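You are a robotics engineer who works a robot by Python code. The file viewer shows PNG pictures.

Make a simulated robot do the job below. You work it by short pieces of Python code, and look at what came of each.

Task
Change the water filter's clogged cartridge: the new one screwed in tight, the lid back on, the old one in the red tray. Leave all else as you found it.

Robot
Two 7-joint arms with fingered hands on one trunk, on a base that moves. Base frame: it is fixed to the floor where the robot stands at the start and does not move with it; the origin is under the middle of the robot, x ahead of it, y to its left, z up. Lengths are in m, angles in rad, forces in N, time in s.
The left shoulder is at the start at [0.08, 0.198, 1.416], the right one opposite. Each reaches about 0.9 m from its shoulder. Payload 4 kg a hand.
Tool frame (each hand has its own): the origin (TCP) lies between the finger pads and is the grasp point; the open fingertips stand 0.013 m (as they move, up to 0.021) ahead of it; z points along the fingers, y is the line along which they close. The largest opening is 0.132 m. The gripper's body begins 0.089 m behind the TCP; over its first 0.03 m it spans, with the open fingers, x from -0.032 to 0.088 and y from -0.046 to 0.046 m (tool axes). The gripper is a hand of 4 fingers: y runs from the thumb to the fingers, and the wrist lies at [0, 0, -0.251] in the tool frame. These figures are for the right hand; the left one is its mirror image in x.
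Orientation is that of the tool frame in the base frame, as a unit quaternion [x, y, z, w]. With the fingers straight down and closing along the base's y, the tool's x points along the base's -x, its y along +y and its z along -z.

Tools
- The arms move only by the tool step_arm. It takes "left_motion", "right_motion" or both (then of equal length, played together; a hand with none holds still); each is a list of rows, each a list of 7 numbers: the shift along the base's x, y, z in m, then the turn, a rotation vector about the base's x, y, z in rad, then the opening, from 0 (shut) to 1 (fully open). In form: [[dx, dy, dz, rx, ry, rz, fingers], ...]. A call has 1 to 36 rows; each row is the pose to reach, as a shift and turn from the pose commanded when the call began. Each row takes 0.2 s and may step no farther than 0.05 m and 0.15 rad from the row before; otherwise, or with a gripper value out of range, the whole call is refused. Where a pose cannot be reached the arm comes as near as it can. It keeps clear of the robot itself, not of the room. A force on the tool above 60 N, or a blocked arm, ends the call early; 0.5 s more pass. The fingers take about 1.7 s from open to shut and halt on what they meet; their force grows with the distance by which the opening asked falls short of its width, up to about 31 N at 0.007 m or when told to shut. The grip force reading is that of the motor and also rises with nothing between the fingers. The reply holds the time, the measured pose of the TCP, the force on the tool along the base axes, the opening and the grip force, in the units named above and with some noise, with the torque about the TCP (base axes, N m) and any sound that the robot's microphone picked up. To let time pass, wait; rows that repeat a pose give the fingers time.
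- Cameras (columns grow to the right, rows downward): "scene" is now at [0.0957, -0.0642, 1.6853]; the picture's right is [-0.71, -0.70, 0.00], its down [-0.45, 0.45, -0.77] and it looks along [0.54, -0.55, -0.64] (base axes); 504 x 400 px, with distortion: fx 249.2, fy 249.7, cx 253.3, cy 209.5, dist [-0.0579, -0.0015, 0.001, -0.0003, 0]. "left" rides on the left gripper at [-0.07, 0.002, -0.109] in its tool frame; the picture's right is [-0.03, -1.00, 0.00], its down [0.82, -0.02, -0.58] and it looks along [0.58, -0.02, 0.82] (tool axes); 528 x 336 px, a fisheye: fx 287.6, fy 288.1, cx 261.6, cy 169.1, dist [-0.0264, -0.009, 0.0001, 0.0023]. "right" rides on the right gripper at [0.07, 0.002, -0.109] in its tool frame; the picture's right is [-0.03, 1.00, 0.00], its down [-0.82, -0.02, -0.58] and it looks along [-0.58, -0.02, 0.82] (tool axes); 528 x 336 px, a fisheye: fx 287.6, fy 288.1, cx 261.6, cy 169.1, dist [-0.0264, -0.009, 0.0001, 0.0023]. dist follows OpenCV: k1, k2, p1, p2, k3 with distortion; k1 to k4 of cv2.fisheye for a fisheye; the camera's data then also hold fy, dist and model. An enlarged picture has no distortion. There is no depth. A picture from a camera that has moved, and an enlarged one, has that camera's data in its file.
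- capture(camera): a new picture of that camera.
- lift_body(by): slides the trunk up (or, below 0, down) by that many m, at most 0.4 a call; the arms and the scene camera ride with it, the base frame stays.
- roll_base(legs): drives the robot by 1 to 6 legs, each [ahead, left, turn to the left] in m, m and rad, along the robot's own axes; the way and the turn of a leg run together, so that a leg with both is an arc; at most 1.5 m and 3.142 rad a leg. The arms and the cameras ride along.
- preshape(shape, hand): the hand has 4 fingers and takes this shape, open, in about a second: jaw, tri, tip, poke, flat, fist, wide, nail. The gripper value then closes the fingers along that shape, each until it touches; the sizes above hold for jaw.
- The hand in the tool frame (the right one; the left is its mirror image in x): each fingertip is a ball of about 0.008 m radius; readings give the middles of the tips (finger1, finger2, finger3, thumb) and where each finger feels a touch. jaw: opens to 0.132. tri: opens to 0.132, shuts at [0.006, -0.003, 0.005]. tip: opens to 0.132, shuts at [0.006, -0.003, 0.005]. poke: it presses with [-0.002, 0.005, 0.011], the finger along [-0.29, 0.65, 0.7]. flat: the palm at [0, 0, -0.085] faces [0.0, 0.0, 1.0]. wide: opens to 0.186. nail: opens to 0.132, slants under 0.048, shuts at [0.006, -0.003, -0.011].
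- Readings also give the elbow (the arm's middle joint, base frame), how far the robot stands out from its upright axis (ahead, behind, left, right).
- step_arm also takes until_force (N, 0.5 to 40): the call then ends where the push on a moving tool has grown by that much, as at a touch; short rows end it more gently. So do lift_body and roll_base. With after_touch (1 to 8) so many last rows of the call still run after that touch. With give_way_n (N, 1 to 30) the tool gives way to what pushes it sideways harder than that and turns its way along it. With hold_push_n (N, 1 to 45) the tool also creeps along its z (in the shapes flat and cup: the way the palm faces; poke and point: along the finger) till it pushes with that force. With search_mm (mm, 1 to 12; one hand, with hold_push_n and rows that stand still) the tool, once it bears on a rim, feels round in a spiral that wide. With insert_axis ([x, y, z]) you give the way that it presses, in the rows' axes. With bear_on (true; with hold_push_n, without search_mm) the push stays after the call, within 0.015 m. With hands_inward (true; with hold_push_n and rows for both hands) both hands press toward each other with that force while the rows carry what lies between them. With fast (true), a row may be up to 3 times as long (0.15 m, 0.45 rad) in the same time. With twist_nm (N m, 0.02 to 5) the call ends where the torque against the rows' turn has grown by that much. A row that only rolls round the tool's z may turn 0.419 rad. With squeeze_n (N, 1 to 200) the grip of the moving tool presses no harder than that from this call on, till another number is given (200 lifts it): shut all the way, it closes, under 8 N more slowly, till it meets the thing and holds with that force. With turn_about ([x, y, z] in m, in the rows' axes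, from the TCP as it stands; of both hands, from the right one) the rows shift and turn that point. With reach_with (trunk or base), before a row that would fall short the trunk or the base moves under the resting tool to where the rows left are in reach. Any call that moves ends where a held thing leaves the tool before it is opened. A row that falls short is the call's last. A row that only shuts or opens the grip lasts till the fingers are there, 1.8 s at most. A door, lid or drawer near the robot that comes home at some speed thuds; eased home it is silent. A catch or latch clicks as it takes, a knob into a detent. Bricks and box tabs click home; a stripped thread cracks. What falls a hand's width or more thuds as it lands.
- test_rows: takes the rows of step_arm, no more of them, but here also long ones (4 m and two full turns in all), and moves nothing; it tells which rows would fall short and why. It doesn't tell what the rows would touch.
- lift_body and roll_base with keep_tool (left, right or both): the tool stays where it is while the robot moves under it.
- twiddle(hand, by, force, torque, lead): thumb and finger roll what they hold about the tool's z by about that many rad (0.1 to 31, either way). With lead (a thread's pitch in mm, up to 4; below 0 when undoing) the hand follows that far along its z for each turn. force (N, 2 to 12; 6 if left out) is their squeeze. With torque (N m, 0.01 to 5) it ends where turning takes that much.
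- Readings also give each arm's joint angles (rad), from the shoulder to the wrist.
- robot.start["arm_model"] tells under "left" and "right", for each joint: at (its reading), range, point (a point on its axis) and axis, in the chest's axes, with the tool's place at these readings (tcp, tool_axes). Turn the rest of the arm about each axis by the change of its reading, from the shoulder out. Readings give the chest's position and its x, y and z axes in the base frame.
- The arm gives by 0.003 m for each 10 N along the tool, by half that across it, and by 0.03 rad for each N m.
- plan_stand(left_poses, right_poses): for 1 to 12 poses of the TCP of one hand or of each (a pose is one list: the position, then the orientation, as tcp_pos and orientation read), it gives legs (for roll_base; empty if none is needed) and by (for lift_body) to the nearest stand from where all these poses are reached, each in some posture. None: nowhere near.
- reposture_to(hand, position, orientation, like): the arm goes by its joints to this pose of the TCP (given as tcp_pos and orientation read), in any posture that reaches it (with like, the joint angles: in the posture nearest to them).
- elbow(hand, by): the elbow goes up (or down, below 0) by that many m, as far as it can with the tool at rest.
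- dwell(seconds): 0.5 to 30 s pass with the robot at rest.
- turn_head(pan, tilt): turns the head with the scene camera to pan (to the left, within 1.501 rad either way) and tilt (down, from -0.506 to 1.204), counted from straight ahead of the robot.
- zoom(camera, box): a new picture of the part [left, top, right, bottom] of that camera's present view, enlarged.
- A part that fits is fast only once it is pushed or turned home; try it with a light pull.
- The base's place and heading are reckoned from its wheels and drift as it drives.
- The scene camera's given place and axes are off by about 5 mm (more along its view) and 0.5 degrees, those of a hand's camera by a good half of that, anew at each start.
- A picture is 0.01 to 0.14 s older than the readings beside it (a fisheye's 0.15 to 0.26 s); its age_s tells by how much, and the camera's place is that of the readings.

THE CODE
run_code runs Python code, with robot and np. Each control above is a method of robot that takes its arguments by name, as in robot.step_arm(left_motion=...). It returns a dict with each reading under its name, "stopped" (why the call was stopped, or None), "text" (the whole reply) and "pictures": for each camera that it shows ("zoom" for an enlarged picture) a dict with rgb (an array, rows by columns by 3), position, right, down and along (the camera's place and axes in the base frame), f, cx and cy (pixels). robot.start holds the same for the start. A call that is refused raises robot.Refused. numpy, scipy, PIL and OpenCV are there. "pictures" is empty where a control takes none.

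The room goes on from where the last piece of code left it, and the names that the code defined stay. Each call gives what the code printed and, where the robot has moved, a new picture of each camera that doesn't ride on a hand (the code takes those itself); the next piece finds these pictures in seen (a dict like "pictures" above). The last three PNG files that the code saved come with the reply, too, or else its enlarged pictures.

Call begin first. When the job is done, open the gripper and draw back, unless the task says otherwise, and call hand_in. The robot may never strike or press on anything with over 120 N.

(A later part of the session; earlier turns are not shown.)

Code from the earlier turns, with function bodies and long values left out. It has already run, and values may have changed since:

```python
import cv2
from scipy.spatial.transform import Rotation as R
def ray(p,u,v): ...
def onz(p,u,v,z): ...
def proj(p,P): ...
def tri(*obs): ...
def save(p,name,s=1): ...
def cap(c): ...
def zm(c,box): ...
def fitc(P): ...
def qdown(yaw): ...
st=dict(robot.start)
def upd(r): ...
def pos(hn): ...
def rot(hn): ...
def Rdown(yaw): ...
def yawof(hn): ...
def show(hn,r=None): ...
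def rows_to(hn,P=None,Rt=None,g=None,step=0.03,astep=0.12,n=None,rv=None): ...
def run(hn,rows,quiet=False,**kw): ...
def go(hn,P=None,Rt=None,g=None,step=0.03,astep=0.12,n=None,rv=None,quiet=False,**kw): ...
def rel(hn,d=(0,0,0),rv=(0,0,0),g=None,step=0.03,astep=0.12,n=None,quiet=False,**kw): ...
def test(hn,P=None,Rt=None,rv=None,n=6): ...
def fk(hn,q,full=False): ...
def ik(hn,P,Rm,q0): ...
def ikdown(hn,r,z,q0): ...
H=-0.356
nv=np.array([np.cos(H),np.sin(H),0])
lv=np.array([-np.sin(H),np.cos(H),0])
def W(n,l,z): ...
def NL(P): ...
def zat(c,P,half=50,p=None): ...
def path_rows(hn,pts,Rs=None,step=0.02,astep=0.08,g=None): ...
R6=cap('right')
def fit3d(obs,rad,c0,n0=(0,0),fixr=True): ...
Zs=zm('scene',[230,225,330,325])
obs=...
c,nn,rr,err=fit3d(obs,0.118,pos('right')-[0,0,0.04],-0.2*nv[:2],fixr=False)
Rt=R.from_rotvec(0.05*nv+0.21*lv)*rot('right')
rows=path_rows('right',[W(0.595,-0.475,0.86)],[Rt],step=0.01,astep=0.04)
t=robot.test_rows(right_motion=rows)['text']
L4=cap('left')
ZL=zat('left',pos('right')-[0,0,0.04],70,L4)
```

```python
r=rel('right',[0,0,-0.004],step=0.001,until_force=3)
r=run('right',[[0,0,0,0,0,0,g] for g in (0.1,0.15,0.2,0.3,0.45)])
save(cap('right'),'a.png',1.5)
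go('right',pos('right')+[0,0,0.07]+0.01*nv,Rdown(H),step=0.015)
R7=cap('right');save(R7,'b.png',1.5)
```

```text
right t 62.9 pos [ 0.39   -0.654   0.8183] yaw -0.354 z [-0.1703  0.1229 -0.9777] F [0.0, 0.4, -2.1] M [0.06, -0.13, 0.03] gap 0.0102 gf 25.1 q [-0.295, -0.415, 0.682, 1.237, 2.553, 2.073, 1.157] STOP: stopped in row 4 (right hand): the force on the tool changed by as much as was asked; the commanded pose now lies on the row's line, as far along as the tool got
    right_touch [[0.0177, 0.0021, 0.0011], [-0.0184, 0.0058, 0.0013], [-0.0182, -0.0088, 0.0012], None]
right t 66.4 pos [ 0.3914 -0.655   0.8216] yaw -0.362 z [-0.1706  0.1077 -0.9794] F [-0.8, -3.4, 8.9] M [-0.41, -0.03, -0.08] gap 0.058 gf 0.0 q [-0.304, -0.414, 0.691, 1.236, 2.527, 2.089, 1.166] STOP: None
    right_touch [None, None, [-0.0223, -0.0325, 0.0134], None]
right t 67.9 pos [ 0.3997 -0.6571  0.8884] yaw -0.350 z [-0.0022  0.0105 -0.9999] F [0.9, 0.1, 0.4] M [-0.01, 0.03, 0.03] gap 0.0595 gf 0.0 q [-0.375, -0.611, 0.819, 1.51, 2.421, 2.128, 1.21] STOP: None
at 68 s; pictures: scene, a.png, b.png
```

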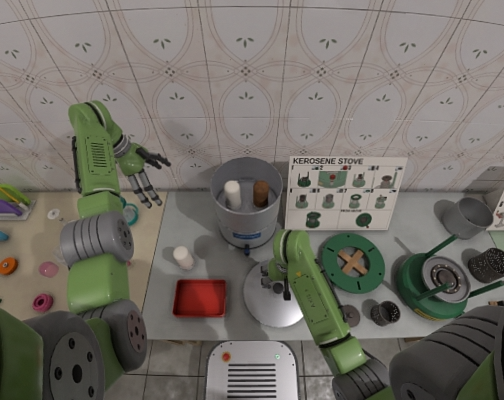

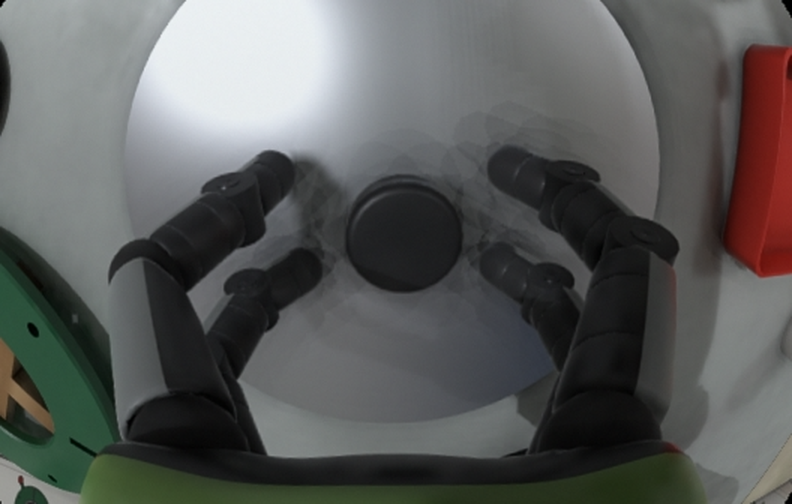

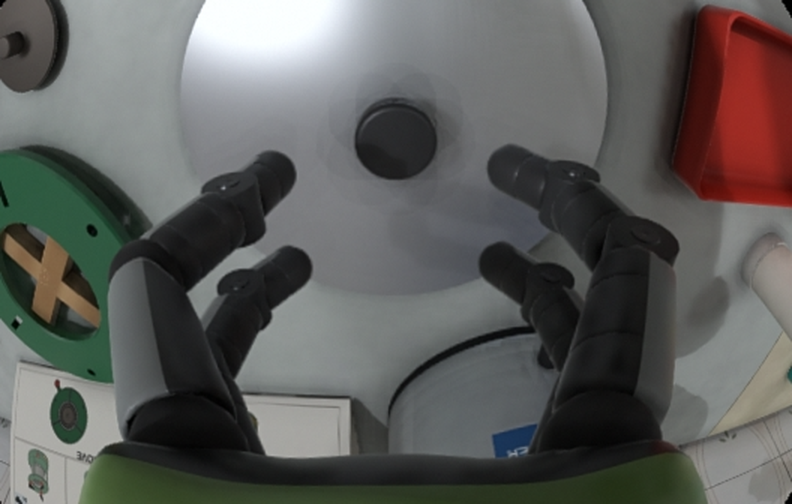

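```python
rows=path_rows('right',[W(0.66,-0.55,1.0),W(0.76,-0.56,1.12),W(0.86,-0.42,1.13)],[Rdown(H)]*3,step=0.03,g=1.0)
t=robot.test_rows(right_motion=rows)['text'];print(t)
assert t.startswith('every')
run('right',rows)
A1=cap('right');save(A1,'a.png',1.5)
go('right',W(0.86,-0.42,1.13),rv=[0,0,np.pi/2])
A2=cap('right');save(A2,'b.png',1.5)
go('right',W(0.86,-0.42,1.13),rv=[0,0,np.pi/2])
A3=cap('right');save(A3,'c.png',1.5)
```

```text
every row is in reach
right fingertips at the last pose, as now bent (base frame): [[0.657, -0.651, 1.124], [0.691, -0.663, 1.124], [0.665, -0.733, 1.124], [0.63, -0.722, 1.124]]
right t 71.8 pos [ 0.6607 -0.6929  1.1284] yaw -0.358 z [-0.0138  0.0025 -0.9999] F [-1.1, 0.2, 0.1] M [-0.03, 0.0, -0.03] gap 0.1318 gf 0.0 q [-0.305, 0.456, 1.026, 0.466, 2.114, 2.559, 0.848] STOP: None
right t 75.6 pos [ 0.6584 -0.6935  1.1314] yaw 1.213 z [-0.0066 -0.0046 -1.    ] F [-0.5, -0.8, 0.2] M [0.0, 0.0, -0.03] gap 0.1318 gf 0.1 q [-0.309, 0.456, 1.211, 0.201, 2.236, 2.386, -0.593] STOP: None
right t 79.6 pos [ 0.6601 -0.6924  1.129 ] yaw 2.786 z [-0.0011 -0.0059 -1.    ] F [-0.2, -0.4, -0.1] M [-0.05, -0.01, -0.03] gap 0.1318 gf 0.1 q [-0.309, 0.476, 1.243, 0.161, 2.232, 2.396, -2.173] STOP: None
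at 80 s; pictures: scene, a.png, b.png, c.png
```

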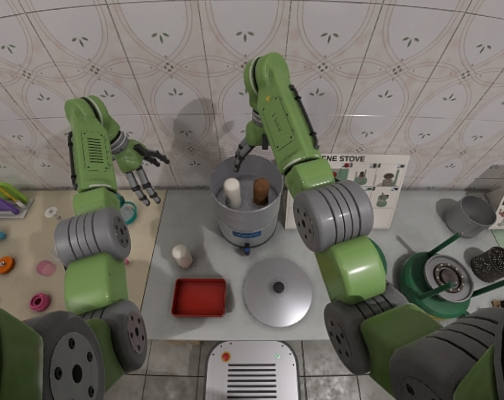

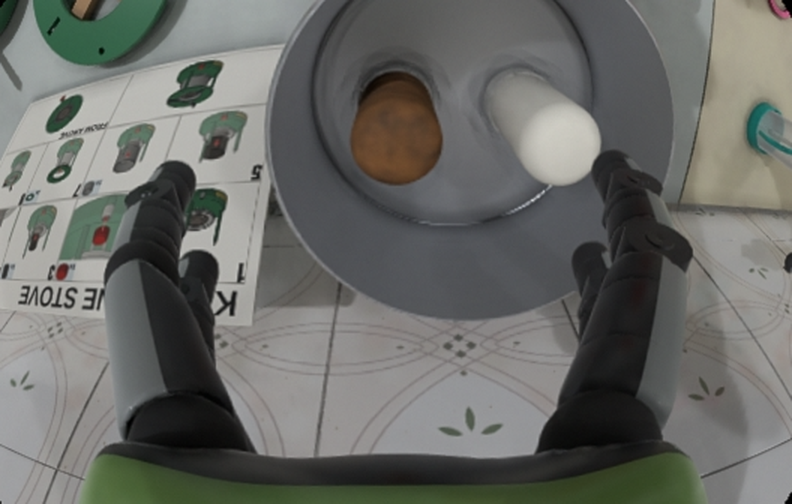

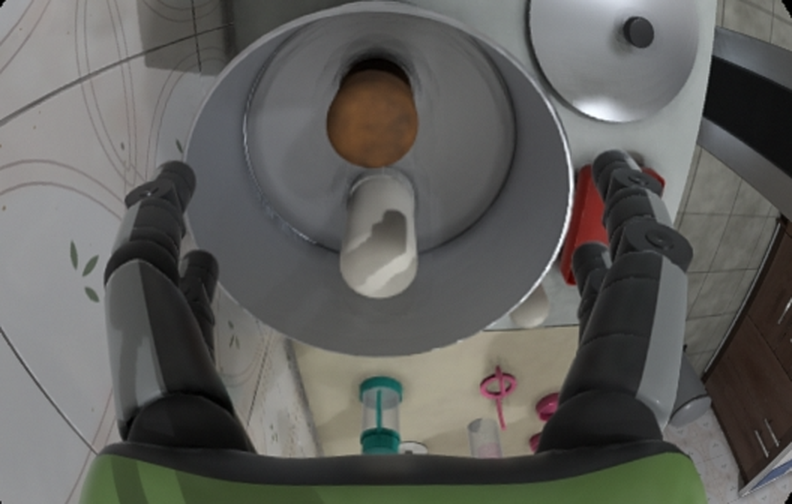

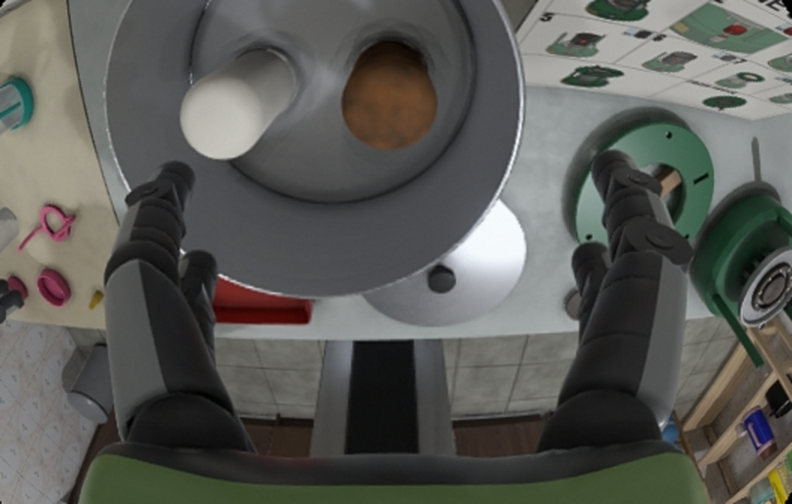

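```python
B=tri((A1,396/1.5,139/1.5),(A2,372/1.5,122/1.5),(A3,390/1.5,104/1.5));print('brown',B,NL(B[0]))
Wt=tri((A1,558/1.5,144/1.5),(A2,378/1.5,260/1.5),(A3,222/1.5,119/1.5));print('white',Wt,NL(Wt[0]))
for p,a,b in [(A1,(351,139),(442,139)),(A2,(327,122),(418,122)),(A3,(342,104),(437,104))]:
    print(np.linalg.norm(onz(p,a[0]/1.5,a[1]/1.5,B[0][2])-onz(p,b[0]/1.5,b[1]/1.5,B[0][2])))
rim=[(A1,u/1.5,v/1.5) for u,v in [(265,130),(283,50),(290,220),(370,298),(470,320),(560,300),(675,120),(660,50)]]
rim+=[(A2,u/1.5,v/1.5) for u,v in [(187,150),(240,50),(370,2),(500,45),(574,180),(530,295),(380,357),(260,322)]]
rim+=[(A3,u/1.5,v/1.5) for u,v in [(103,90),(115,20),(230,282),(330,297),(430,268),(500,195),(525,100),(510,25)]]
c,nn,rr,err=fit3d(rim,0.118,[0.69,-0.65,1.035],fixr=False);print('rim',c,NL(c),nn,rr,err)
fl=[(A1,u/1.5,v/1.5) for u,v in [(313,90),(340,175),(440,223),(530,203),(590,80),(560,8)]]
fl+=[(A2,u/1.5,v/1.5) for u,v in [(244,130),(280,215),(460,232),(516,130),(490,50)]]
fl+=[(A3,u/1.5,v/1.5) for u,v in [(260,185),(330,203),(420,173),(475,70),(195,30)]]
c2,nn,rr,err=fit3d(fl,0.114,[0.69,-0.65,0.91],fixr=False);print('floor',c2,NL(c2),nn,rr,err)
ZL=zat('left',pos('right')-[0,0,0.05],80);save(ZL,'a.png',1.5)
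Zs=zm('scene',[155,225,215,285]);save(Zs,'b.png',1.5)
```

```text
brown (array([ 0.6707, -0.6956,  1.0143]), [np.float64(0.0016073667055656923), np.float64(0.0014580950560822944), np.float64(0.0003114665971829492)]) [ 0.8711 -0.4182  1.0143]
white (array([ 0.7027, -0.6103,  1.0178]), [np.float64(0.0020918318052696766), np.float64(0.0029948690944492694), np.float64(0.0016231992168553558)]) [ 0.8713 -0.3271  1.0178]
0.049666376076440054
0.04928325440642819
0.05002494201514992
rim [ 0.6866 -0.6503  1.0363] [ 0.8703 -0.3702  1.0363] [-0.0103  0.0142  0.9998] 0.1135817159631409 0.003190020246672351
floor [ 0.6833 -0.6514  0.9235] [ 0.8675 -0.3724  0.9235] [-0.0822  0.0138  0.9965] 0.10840544313823564 0.004135264370894981
at 80 s; pictures: a.png, b.png
```

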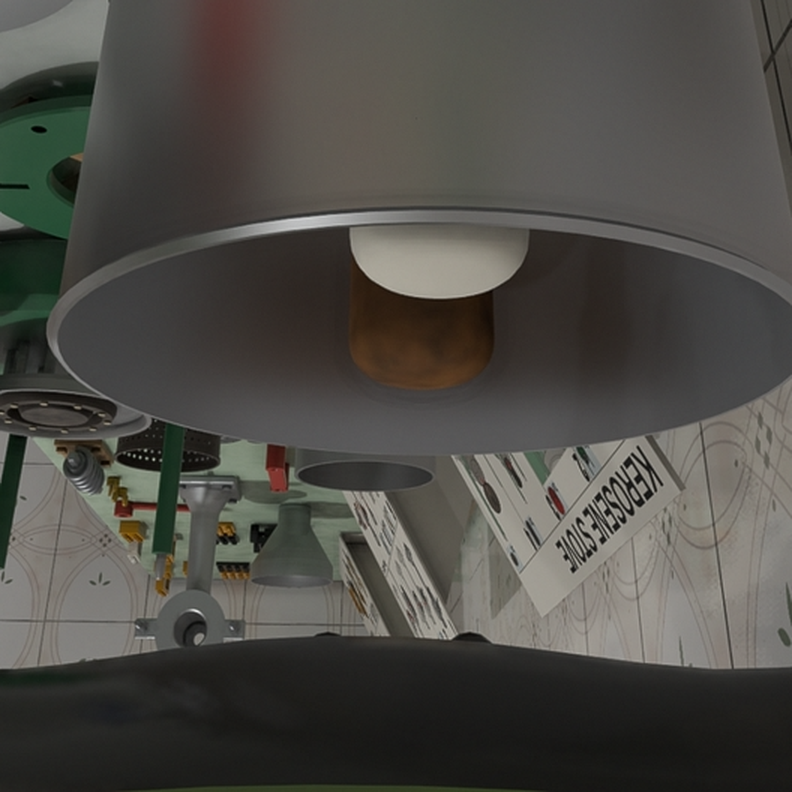

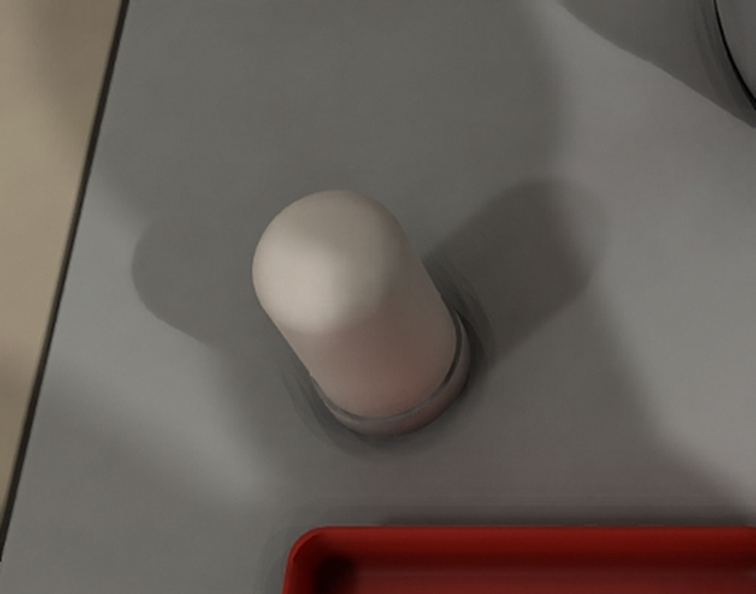

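```python
def toolpt(p,u,v,xp,P,Rm):
    o,d=ray(p,u,v);o=Rm.inv().apply(o-P);d=Rm.inv().apply(d)
    return o+d*(xp-o[0])/d[0]
go('right',W(0.871,-0.418,1.10),rv=[0,0,-np.pi/2],g=0.42)
upd(robot.dwell(seconds=0.5))
print(st['right_fingertips'],st['right_finger_gap'])
A4=cap('right');save(A4,'a.png',1.5)
ZL=zat('left',pos('right')-[0,0,0.02],70);save(ZL,'b.png',1.5)
Zs=zm('scene',[205,110,305,230]);save(Zs,'c.png',1.5)
```

```text
right t 82.7 pos [ 0.6709 -0.6948  1.0997] yaw 1.211 z [-0.0066 -0.0046 -1.    ] F [-0.2, -0.1, 0.1] M [-0.04, 0.01, 0.0] gap 0.055 gf 0.0 q [-0.305, 0.524, 0.887, 0.555, 2.089, 2.578, -0.742] STOP: None
[[0.0178, 0.0351, 0.0055], [-0.0185, 0.036, 0.005], [-0.0181, -0.0358, 0.0048], [0.0181, -0.0352, 0.005]] 0.055
at 83 s; pictures: scene, a.png, b.png, c.png
```

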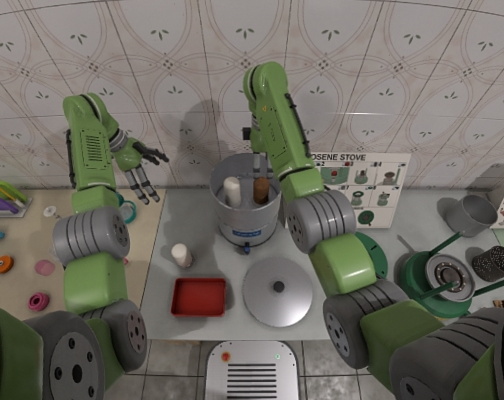

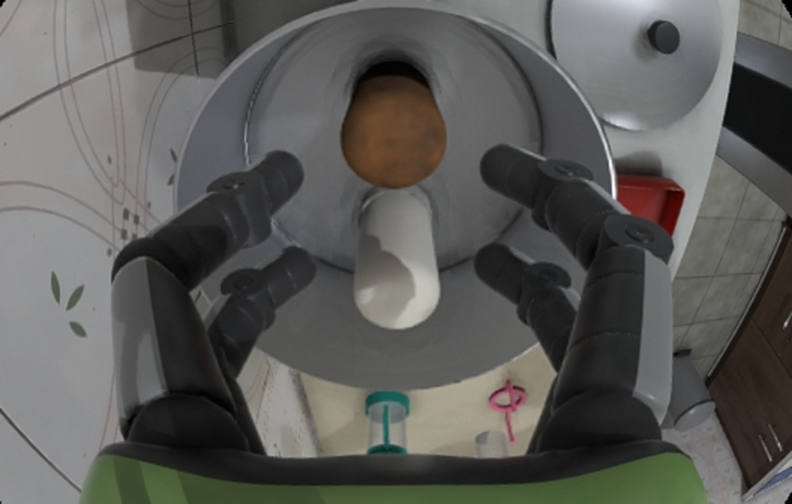

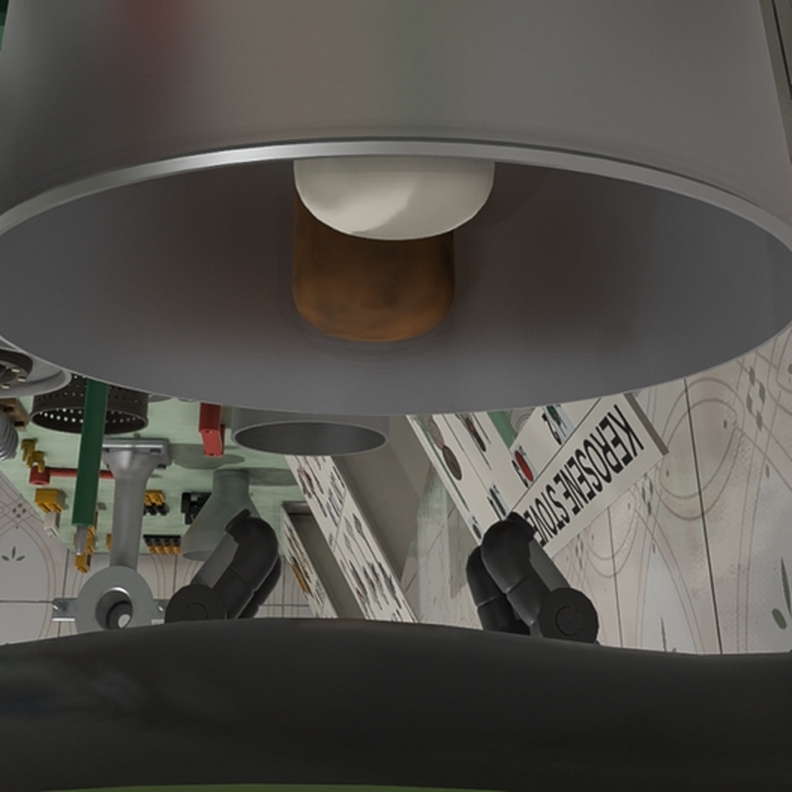

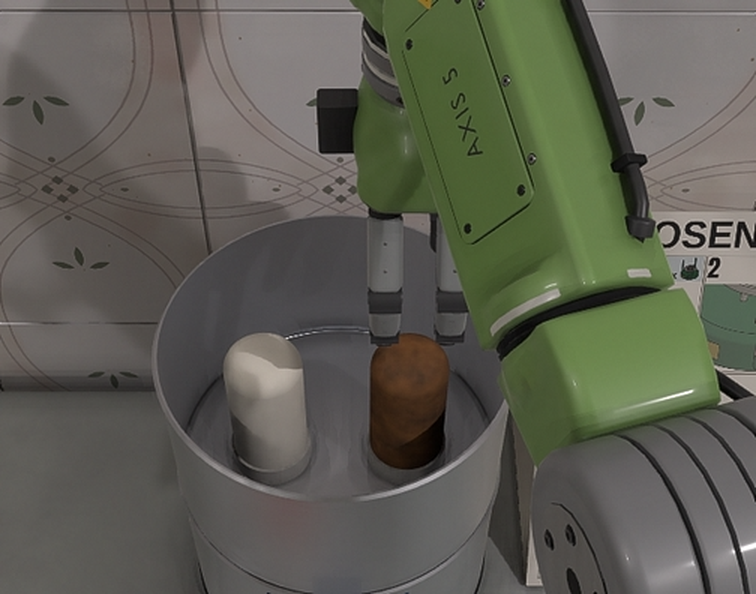

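```python
for nm,(u,v) in {'tip':(500,163),'dist knuckle c':(568,168),'dist outer':(597,178),'mid c':(636,233),'mid outer':(672,245),'prox':(668,420)}.items():
    print(nm,toolpt(A4,u/1.5,v/1.5,0.018 if nm=='tip' else 0.027,pos('right'),rot('right')))
print(NL(onz(A4,394/1.5,138/1.5,1.0143)))
im=ZL['rgb'].copy()
for z in np.arange(0.99,1.05,0.01):
    u,v=proj(ZL,[0.6707,-0.6956,z])[0];cv2.circle(im,(int(u),int(v)),2,(255,0,0),-1);cv2.putText(im,'%.2f'%z,(int(u)+90,int(v)),0,0.4,(255,255,0))
save(im,'b.png',1.5)
```

```text
tip [0.018  0.034  0.0137]
dist knuckle c [ 0.027   0.047  -0.0093]
dist outer [ 0.027   0.0533 -0.015 ]
mid c [ 0.027   0.0515 -0.0411]
mid outer [ 0.027   0.0587 -0.0457]
prox [ 0.027   0.0361 -0.0849]
[ 0.8718 -0.4181  1.0143]
at 83 s; pictures: b.png
```

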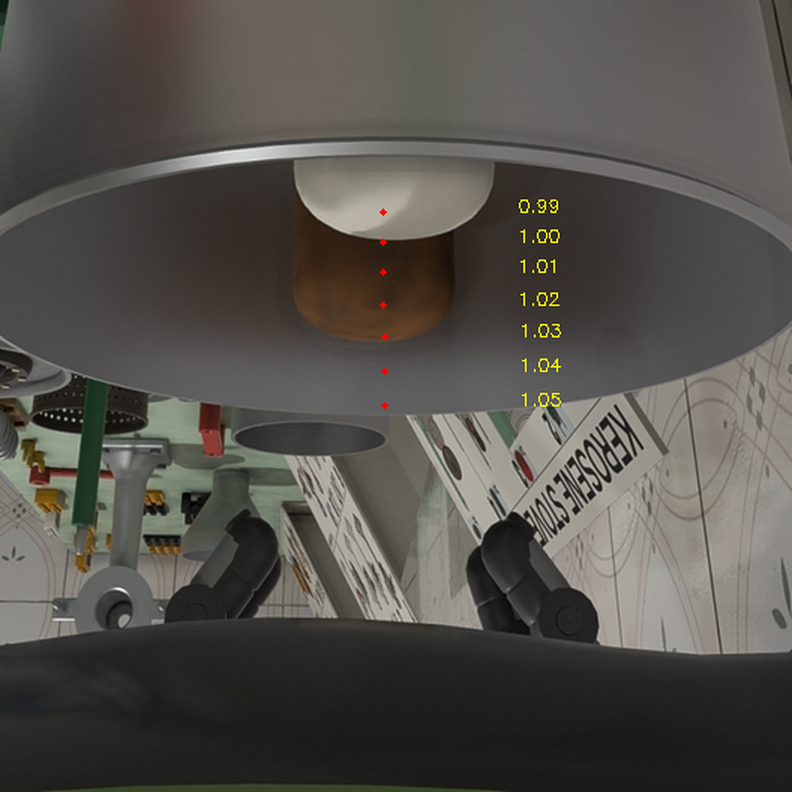

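```python
BC=W(0.8715,-0.418,0)
def atB(z): return BC+np.array([0,0,z])
test('right',atB(1.10),rv=[0,0,-np.pi],n=10)
go('right',atB(1.10),rv=[0,0,-np.pi],astep=0.14,g=0.44)
go('right',atB(1.06),Rdown(H-np.pi/2),step=0.01)
A5=cap('right');save(A5,'a.png',1.5)
```

```text
every row is in reach
right fingertips at the last pose, as now bent (base frame): [[0.709, -0.691, 1.094], [0.697, -0.725, 1.095], [0.63, -0.7, 1.095], [0.643, -0.667, 1.095]]
right t 88.3 pos [ 0.6703 -0.6984  1.0998] yaw -1.926 z [ 0.0005  0.0028 -1.    ] F [0.0, -1.0, 0.2] M [0.0, -0.01, 0.0] gap 0.0581 gf 0.0 q [-0.3, 0.557, 0.613, 0.84, 2.012, 2.679, 2.313] STOP: None
right t 90.1 pos [ 0.6714 -0.6924  1.0593] yaw -1.926 z [-0.0039  0.0021 -1.    ] F [0.3, 0.1, -0.8] M [-0.01, 0.0, 0.02] gap 0.0581 gf 0.0 q [-0.307, 0.574, 0.454, 0.918, 2.133, 2.534, 2.436] STOP: None
at 90 s; pictures: scene, a.png
```

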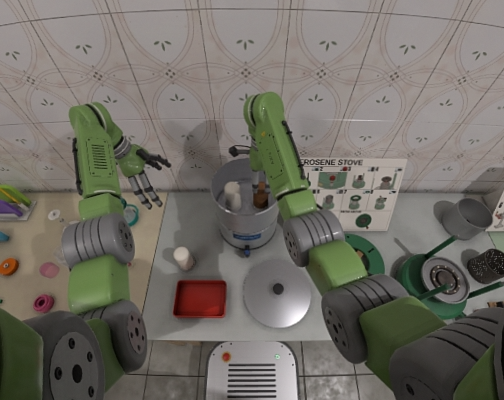

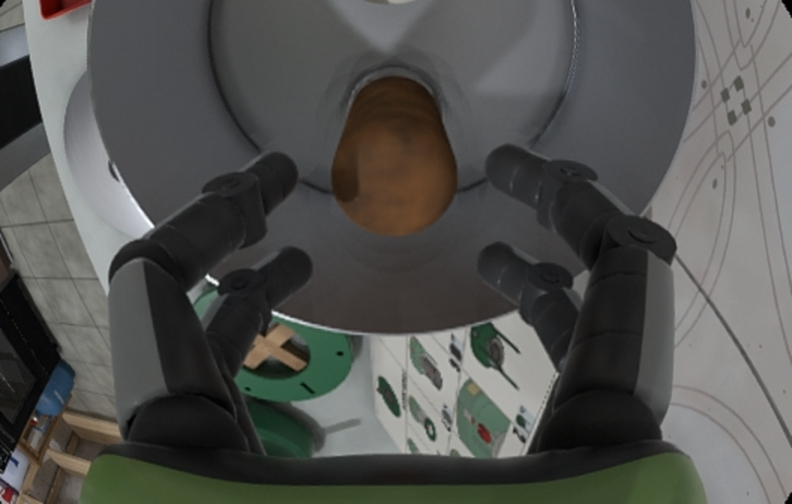

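```python
B2=tri((A1,396/1.5,139/1.5),(A2,372/1.5,122/1.5),(A3,390/1.5,104/1.5),(A4,394/1.5,138/1.5),(A5,395/1.5,177/1.5));print(B2,NL(B2[0]), NL(onz(A5,395/1.5,177/1.5,1.0143)))
BC=B2[0]*[1,1,0]
go('right',atB(1.006),Rdown(H-np.pi/2),step=0.005,until_force=4)
if not st['stopped']:
    r=rel('right',g=0.0,n=1,squeeze_n=200)
    r=upd(robot.dwell(seconds=0.6));show('right',r);print(r['right_fingertips'],r['right_mean force'])
save(cap('right'),'a.png',1.5)
LB=cap('left');save(LB,'b.png',1.5)
```

```text
(array([ 0.671 , -0.6958,  1.0148]), [np.float64(0.001464511735137822), np.float64(0.0016898000396399866), np.float64(0.0005426073475240963), np.float64(0.0003326525111461943), np.float64(0.0008052469867754844)]) [ 0.8715 -0.4183  1.0148] [ 0.8722 -0.4189  1.0143]
right t 92.7 pos [ 0.6691 -0.6977  1.0067] yaw -1.926 z [ 0.0051 -0.0038 -1.    ] F [0.3, 0.0, -0.5] M [-0.02, 0.01, 0.0] gap 0.0581 gf 0.0 q [-0.3, 0.579, 0.305, 0.958, 2.285, 2.321, 2.583] STOP: None
right t 94.0 pos [ 0.6694 -0.6977  1.0067] yaw -1.926 z [ 0.0039 -0.0021 -1.    ] F [1.0, 0.2, -0.2] M [0.0, 0.03, -0.02] gap 0.0359 gf 22.2 q [-0.3, 0.581, 0.304, 0.956, 2.286, 2.32, 2.585] STOP: None
    right_touch [[0.0154, 0.0209, 0.0048], [-0.0134, 0.0198, 0.0057], [-0.0148, -0.0194, 0.0048], [0.0157, -0.0221, 0.005]]
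right t 94.6 pos [ 0.6703 -0.6965  1.0056] yaw -1.923 z [ 0.0056 -0.001  -1.    ] F [-0.7, -0.4, -0.5] M [0.0, -0.02, 0.15] gap 0.0347 gf 31.1 q [-0.3, 0.579, 0.302, 0.958, 2.288, 2.32, 2.583] STOP: None
    right_touch [[0.016, 0.0215, 0.0052], [-0.0153, 0.0181, 0.0036], [-0.0154, -0.019, 0.0053], [0.0175, -0.0201, 0.0047]]
[[0.0179, 0.025, 0.0053], [-0.0178, 0.0213, 0.0043], [-0.018, -0.0229, 0.0047], [0.0192, -0.0244, 0.0046]] [-0.41, -0.22, -0.01]
at 95 s; pictures: scene, a.png, b.png
```

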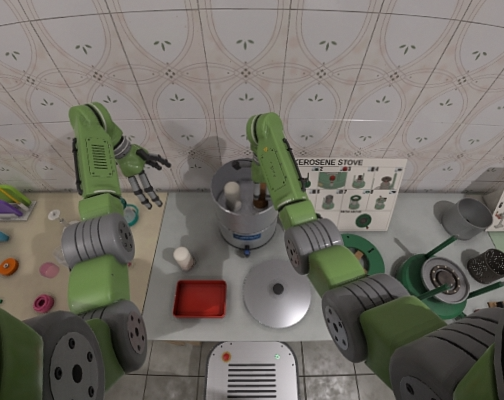

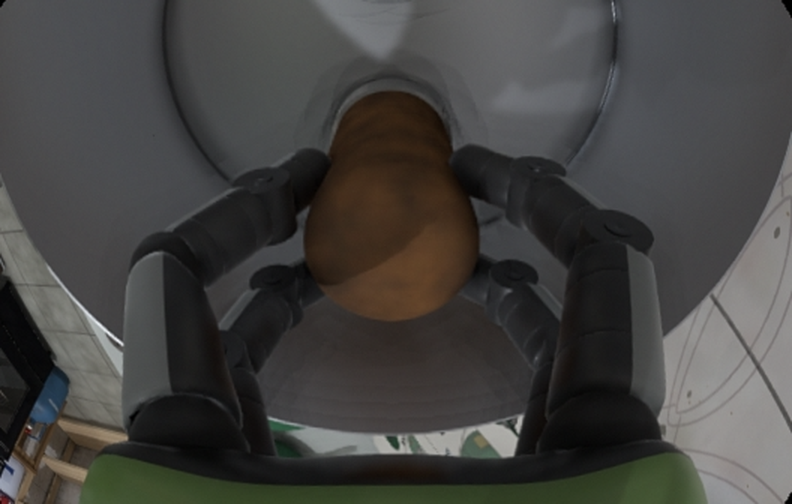

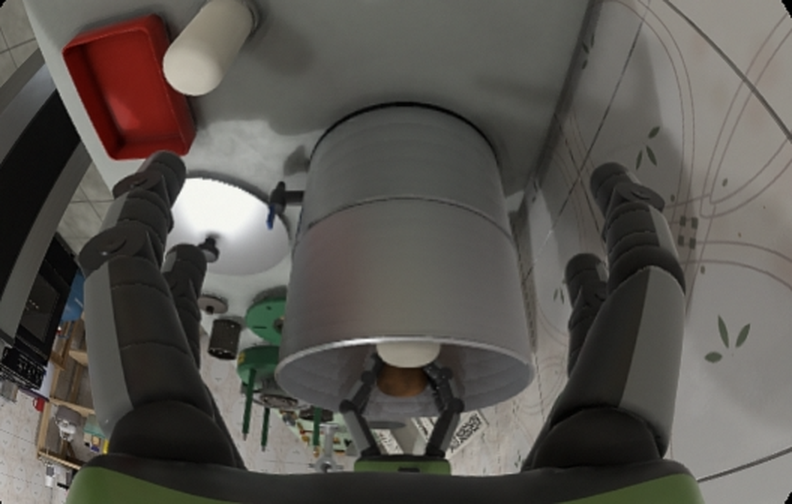

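```python
GRIP_OLD=(pos('right').copy(),yawof('right'))
for i in range(4):
    r=rel('right',rv=[0,0,0.06],n=2,quiet=True,twist_nm=2.0)
    print(round(yawof('right'),3),pos('right'),r['right_wrist_force'],r['right_moment'],r['stopped'],r.get('sound'),r['right_fingertips'])
save(cap('right'),'a.png',1.5)
L5=cap('left');save(L5,'b.png',1.5)
```

```text
-1.879 [ 0.6703 -0.6965  1.0055] [-0.8, -3.0, 0.8] [0.0, -0.05, -0.28] None None [[0.0179, 0.025, 0.0053], [-0.0178, 0.0213, 0.0043], [-0.0176, -0.0222, 0.004], [0.0188, -0.0255, 0.005]]
-1.822 [ 0.6703 -0.6966  1.0055] [1.1, -1.9, 0.2] [0.03, -0.04, -0.29] None None [[0.0179, 0.025, 0.0053], [-0.0178, 0.0213, 0.0043], [-0.0176, -0.0222, 0.004], [0.0199, -0.0253, 0.0041]]
-1.758 [ 0.6705 -0.6965  1.0055] [0.8, -3.1, -0.1] [0.03, -0.05, -0.29] None None [[0.0179, 0.025, 0.0053], [-0.0178, 0.0213, 0.0043], [-0.0176, -0.0222, 0.004], [0.019, -0.0254, 0.0032]]
-1.7 [ 0.6706 -0.6965  1.0055] [-0.1, -3.0, -0.5] [0.04, -0.05, -0.24] None None [[0.0179, 0.025, 0.0053], [-0.0178, 0.0213, 0.0043], [-0.0176, -0.0222, 0.004], [0.019, -0.0254, 0.0032]]
at 97 s; pictures: scene, a.png, b.png
```

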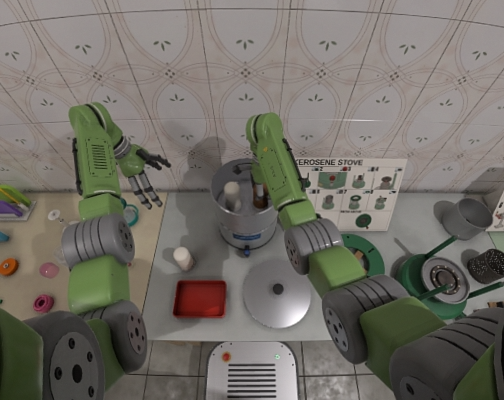

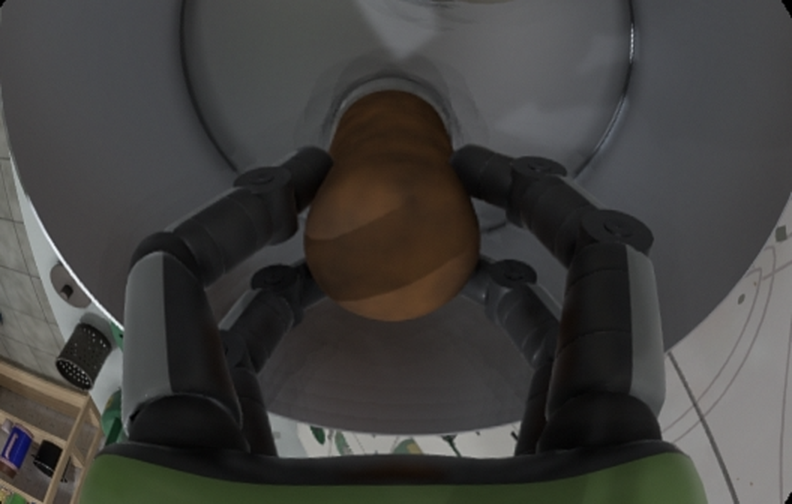

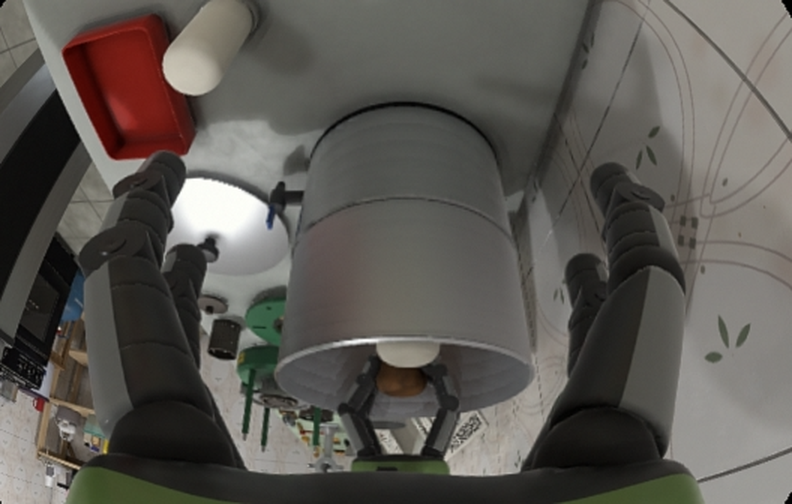

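```python
def line(r,hn='right'):
    print(round(yawof(hn),3),pos(hn),r[hn+'_wrist_force'],r[hn+'_moment'],'q7',r[hn+'_joint angles'][6],'gap',r[hn+'_finger_gap'],r['stopped'],[ (k,r[k]) for k in r if 'sound' in k or 'heard' in k])
ims=[]
for i in range(8):
    r=rel('right',[0,0,0.0002],rv=[0,0,0.365],n=4,quiet=True,twist_nm=1.0)
    line(r)
    if i in(1,4,7): ims.append(cap('right')['rgb'][:260,130:400])
    if r['stopped'] or np.abs(r['right_wrist_force']).max()>12: break
save(np.hstack(ims),'a.png',1.5)
L5=cap('left');save(L5,'b.png',1.5)
```

```text
-1.323 [ 0.6716 -0.698   1.0065] [3.1, -2.6, 0.1] [0.05, -0.03, -0.04] q7 1.997 gap 0.0353 None []
-0.959 [ 0.6721 -0.6977  1.0066] [5.0, -0.2, 0.6] [0.03, -0.03, -0.02] q7 1.641 gap 0.0347 None []
-0.59 [ 0.6724 -0.697   1.0053] [2.9, 0.8, 0.2] [0.0, -0.08, -0.01] q7 1.281 gap 0.0347 None []
-0.226 [ 0.6707 -0.6968  1.006 ] [3.2, 1.3, 0.4] [0.04, 0.02, -0.04] q7 0.929 gap 0.0347 None []
0.14 [ 0.6704 -0.6963  1.0061] [3.5, 2.1, -0.6] [0.03, 0.04, -0.05] q7 0.572 gap 0.0347 None []
0.497 [ 0.6713 -0.6954  1.0068] [1.6, 4.3, -0.1] [0.08, 0.05, -0.03] q7 0.225 gap 0.0347 None []
0.872 [ 0.6696 -0.6935  1.0072] [0.5, 5.4, 0.1] [-0.03, -0.06, -0.03] q7 -0.136 gap 0.0349 None []
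1.233 [ 0.6691 -0.6934  1.0073] [-1.6, 5.2, -0.6] [0.03, 0.03, -0.05] q7 -0.471 gap 0.0349 None []
at 108 s; pictures: scene, a.png, b.png
```

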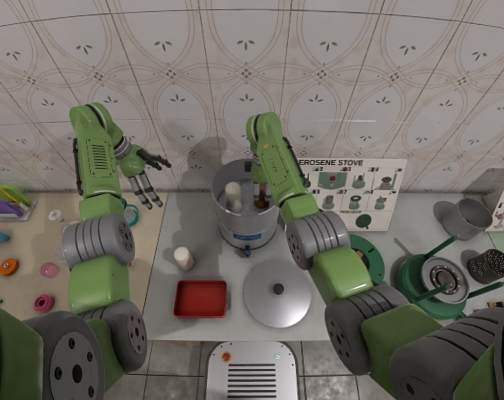

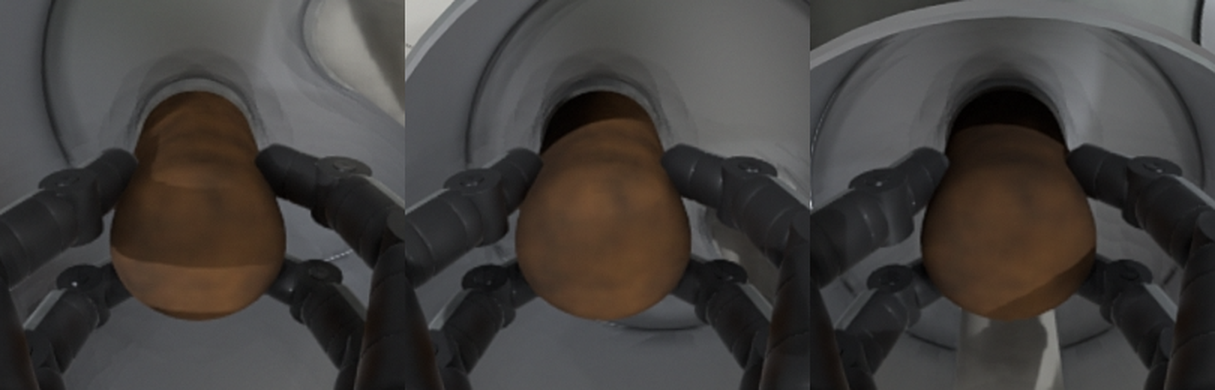

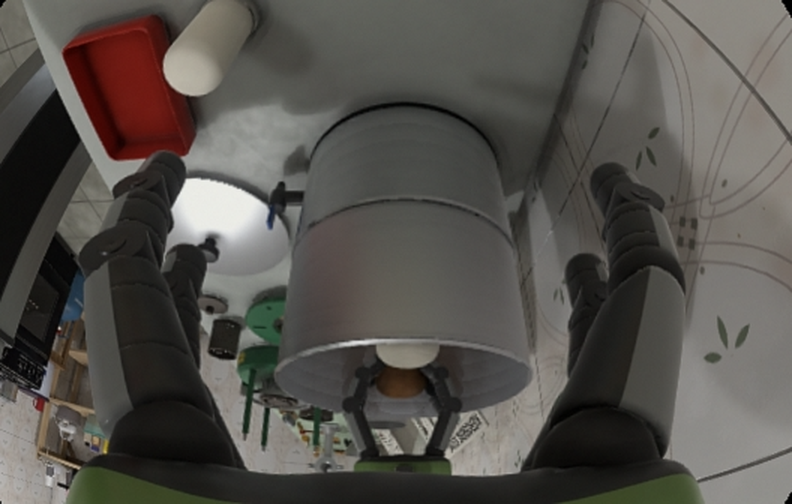

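```python
z0=pos('right')[2]
r=rel('right',[0,0,0.004],n=8,until_force=5,quiet=True);line(r)
r=upd(robot.dwell(seconds=0.5));print(r['right_mean force'],pos('right')[2]-z0)
L6=cap('left')
a=np.hstack([LB['rgb'][60:300,170:370],L6['rgb'][60:300,170:370]]);save(a,'a.png',2.5)
```

```text
1.233 [ 0.6688 -0.6933  1.0073] [0.4, 2.9, -0.6] [0.03, 0.05, -0.03] q7 -0.471 gap 0.0351 stopped in row 7 (right hand): the force on the tool changed by as much as was asked; the commanded pose now lies on the row's line, as far along as the tool got []
[-0.27, 4.35, -0.14] 9.999999999998899e-05
at 110 s; pictures: scene, a.png
```

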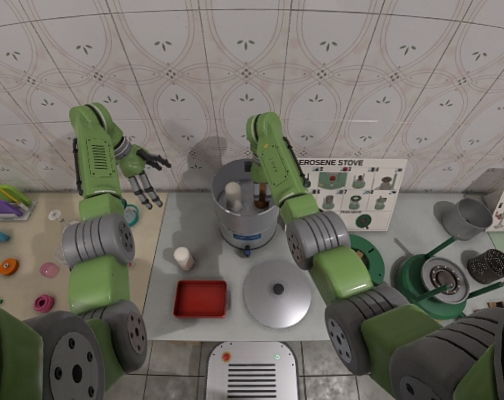

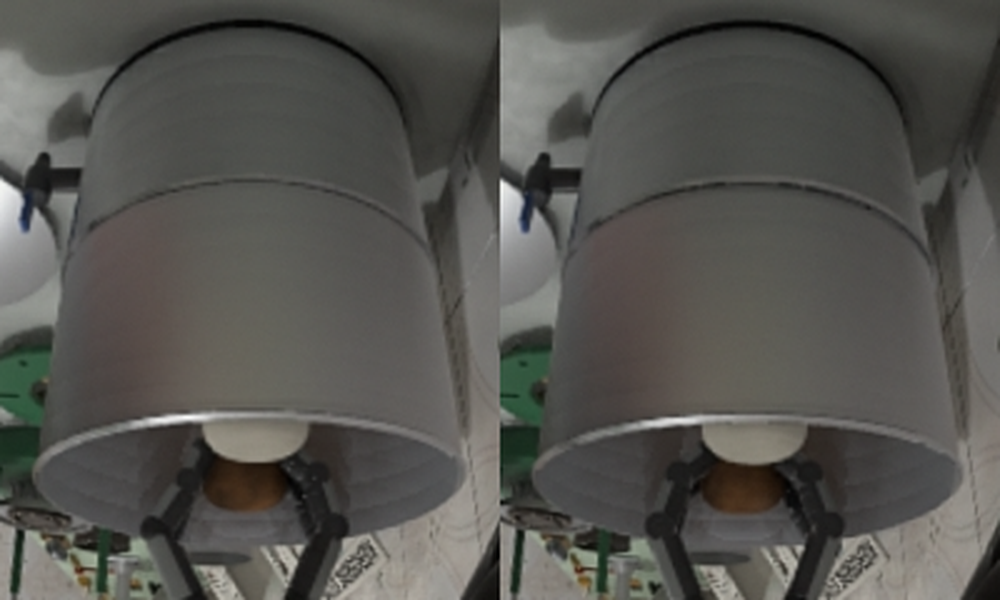

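```python
rel('right',g=0.44,n=1)
rel('right',[0,0,0.045],step=0.015,quiet=True)
A6=cap('right');save(A6,'a.png',1.5)
go('right',atB(1.055),rv=[0,0,-(yawof('right')-(H-np.pi/2))],astep=0.15)
go('right',atB(1.05),Rdown(H-np.pi/2),n=1)
A7=cap('right');save(A7,'b.png',1.5)
```

```text
right t 112.3 pos [ 0.6685 -0.6956  1.0064] yaw 1.233 z [-0.0118  0.0063 -0.9999] F [0.3, 0.3, -0.6] M [0.03, 0.03, 0.03] gap 0.0593 gf 0.1 q [-0.302, 0.469, 0.668, 0.599, 2.388, 2.168, -0.475] STOP: None
right t 119.0 pos [ 0.671  -0.6949  1.0545] yaw -1.929 z [ 0.0044  0.0006 -1.    ] F [0.3, 0.8, -0.9] M [0.01, -0.01, -0.02] gap 0.0592 gf 0.0 q [-0.304, 0.623, 0.293, 1.054, 2.103, 2.569, 2.407] STOP: None
right t 119.6 pos [ 0.6708 -0.6962  1.05  ] yaw -1.931 z [ 0.0028 -0.0005 -1.    ] F [0.4, -0.3, 0.1] M [0.01, -0.03, 0.0] gap 0.0592 gf 0.0 q [-0.302, 0.627, 0.276, 1.056, 2.121, 2.546, 2.424] STOP: None
at 120 s; pictures: scene, a.png, b.png
```

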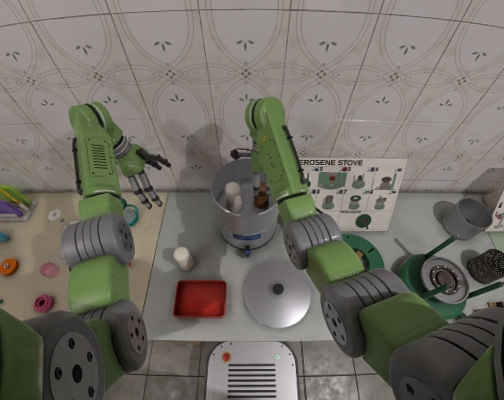

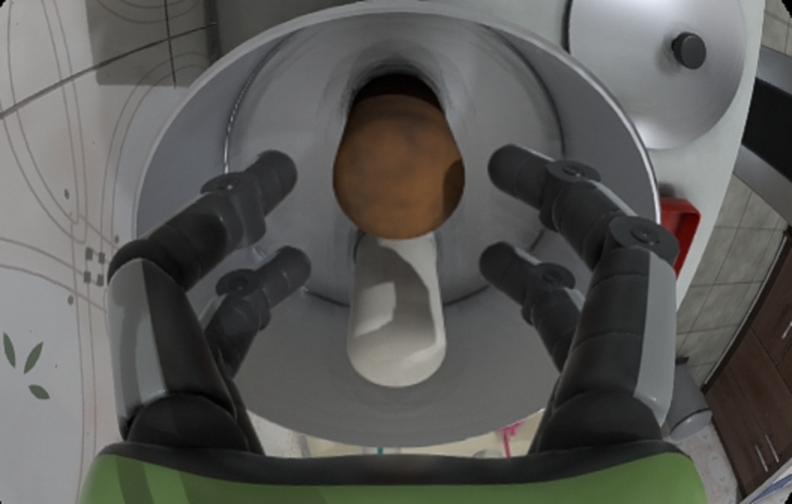

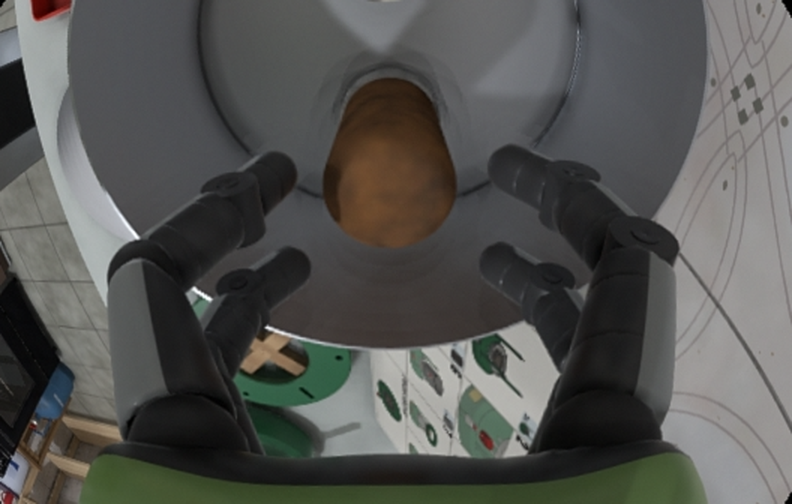

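```python
B3=tri((A6,399/1.5,177/1.5),(A7,390/1.5,186/1.5));print(B3,NL(B3[0]))
BC=B3[0]*[1,1,0]
go('right',atB(1.007),Rdown(H-np.pi/2),step=0.005,until_force=4)
assert not st['stopped']
r=rel('right',g=0.0,n=1,quiet=True)
r=upd(robot.dwell(seconds=0.6));show('right',r);print(r['right_fingertips'],r['right_mean force'])
GRIP2=(pos('right').copy(),yawof('right'))
def turnloop(total,nst,dz_per_rad,fz_t=0.0,kz=0.0,tw=1.0,fmax=12,mmax=9):
    a=total/nst
    for i in range(nst):
        F=np.array(st['right_wrist_force'])
        d=np.r_[np.clip(F[:2]*0.00018,-0.001,0.001),dz_per_rad*a+np.clip(kz*(F[2]-fz_t),-0.001,0.001)]
        r=rel('right',d,rv=[0,0,a],n=max(2,int(np.ceil(abs(a)/0.1))),quiet=True,twist_nm=tw)
        line(r)
        if r['stopped'] or np.abs(r['right_wrist_force']).max()>fmax or abs(r['right_moment'][2])>mmax: return False
    return True
turnloop(np.pi,9,0.00055,fz_t=-2.0,kz=0.00015)
save(cap('right'),'a.png',1.5)
save(cap('left'),'b.png',1.5)
```

```text
(array([ 0.6696, -0.6972,  1.0141]), [np.float64(0.0016208054515368636), np.float64(0.0016208054515368538)]) [ 0.8706 -0.4201  1.0141]
right t 121.8 pos [ 0.6697 -0.6975  1.0064] yaw -1.922 z [-0.0061 -0.0018 -1.    ] F [-0.1, -0.4, -0.2] M [0.04, -0.01, 0.0] gap 0.0592 gf 0.0 q [-0.302, 0.637, 0.166, 1.056, 2.255, 2.363, 2.552] STOP: None
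right t 124.7 pos [ 0.6693 -0.697   1.0067] yaw -1.919 z [-0.0033 -0.0023 -1.    ] F [-1.7, 0.0, -4.0] M [-0.02, -0.01, 0.03] gap 0.0352 gf 30.5 q [-0.302, 0.634, 0.168, 1.059, 2.255, 2.363, 2.552] STOP: None
    right_touch [[0.0144, 0.0199, 0.0051], [-0.0147, 0.0201, 0.0036], [-0.015, -0.0212, 0.0045], [0.0158, -0.021, 0.0041]]
[[0.0187, 0.0246, 0.0052], [-0.0179, 0.0222, 0.0041], [-0.019, -0.0236, 0.0031], [0.0203, -0.0241, 0.0045]] [-1.39, 0.49, -3.8]
-1.572 [ 0.6696 -0.6965  1.0053] [1.1, 0.0, -2.7] [0.02, -0.07, -0.04] q7 2.211 gap 0.0349 None []
-1.225 [ 0.6696 -0.6963  1.0053] [0.6, -1.2, -2.5] [0.0, -0.06, -0.02] q7 1.869 gap 0.0352 None []
-0.871 [ 0.6694 -0.6962  1.0055] [2.1, 2.7, -6.1] [0.03, -0.09, -0.05] q7 1.518 gap 0.0351 None []
-0.524 [ 0.6696 -0.696   1.0056] [-3.0, 0.2, -3.0] [0.03, -0.03, -0.06] q7 1.185 gap 0.0353 None []
-0.172 [ 0.6698 -0.6954  1.0066] [1.7, -0.3, -2.0] [0.08, -0.03, -0.05] q7 0.84 gap 0.0353 None []
0.17 [ 0.6698 -0.6954  1.0066] [-1.5, 1.9, -3.2] [0.0, -0.01, -0.04] q7 0.506 gap 0.0353 None []
0.522 [ 0.6697 -0.6952  1.0068] [-2.2, 0.8, -3.9] [0.01, -0.04, -0.05] q7 0.164 gap 0.0351 None []
0.869 [ 0.6694 -0.6951  1.0069] [-0.2, 0.2, -2.3] [0.1, 0.07, -0.06] q7 -0.171 gap 0.0351 None []
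1.223 [ 0.669  -0.6959  1.0057] [1.4, 0.0, -2.4] [0.03, -0.07, -0.06] q7 -0.503 gap 0.0355 None []
at 136 s; pictures: scene, a.png, b.png
```

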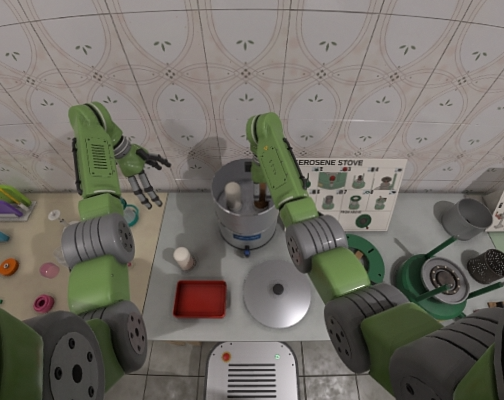

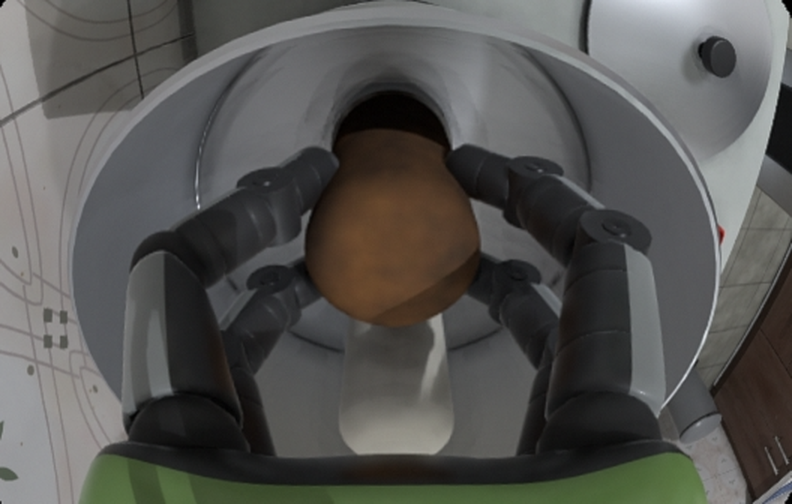

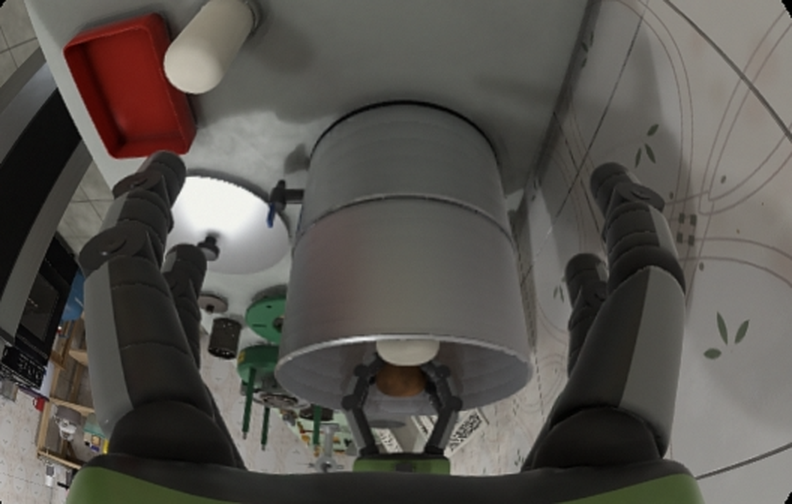

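```python
z0=pos('right')[2]
r=rel('right',[0,0,0.006],n=10,until_force=4,quiet=True);line(r)
r=upd(robot.dwell(seconds=0.5));print(r['right_mean force'],pos('right')[2]-z0,r['chest position'])
save(cap('left'),'b.png',1.5)
```

```text
1.223 [ 0.669  -0.6959  1.0057] [-0.8, -0.1, -1.0] [-0.03, -0.03, -0.01] q7 -0.503 gap 0.0351 stopped in row 5 (right hand): the force on the tool changed by as much as was asked; the commanded pose now lies on the row's line, as far along as the tool got []
[0.93, -0.54, -1.49] 0.0 [0.1169, -0.4539, 1.4332]
at 138 s; pictures: scene, b.png
```

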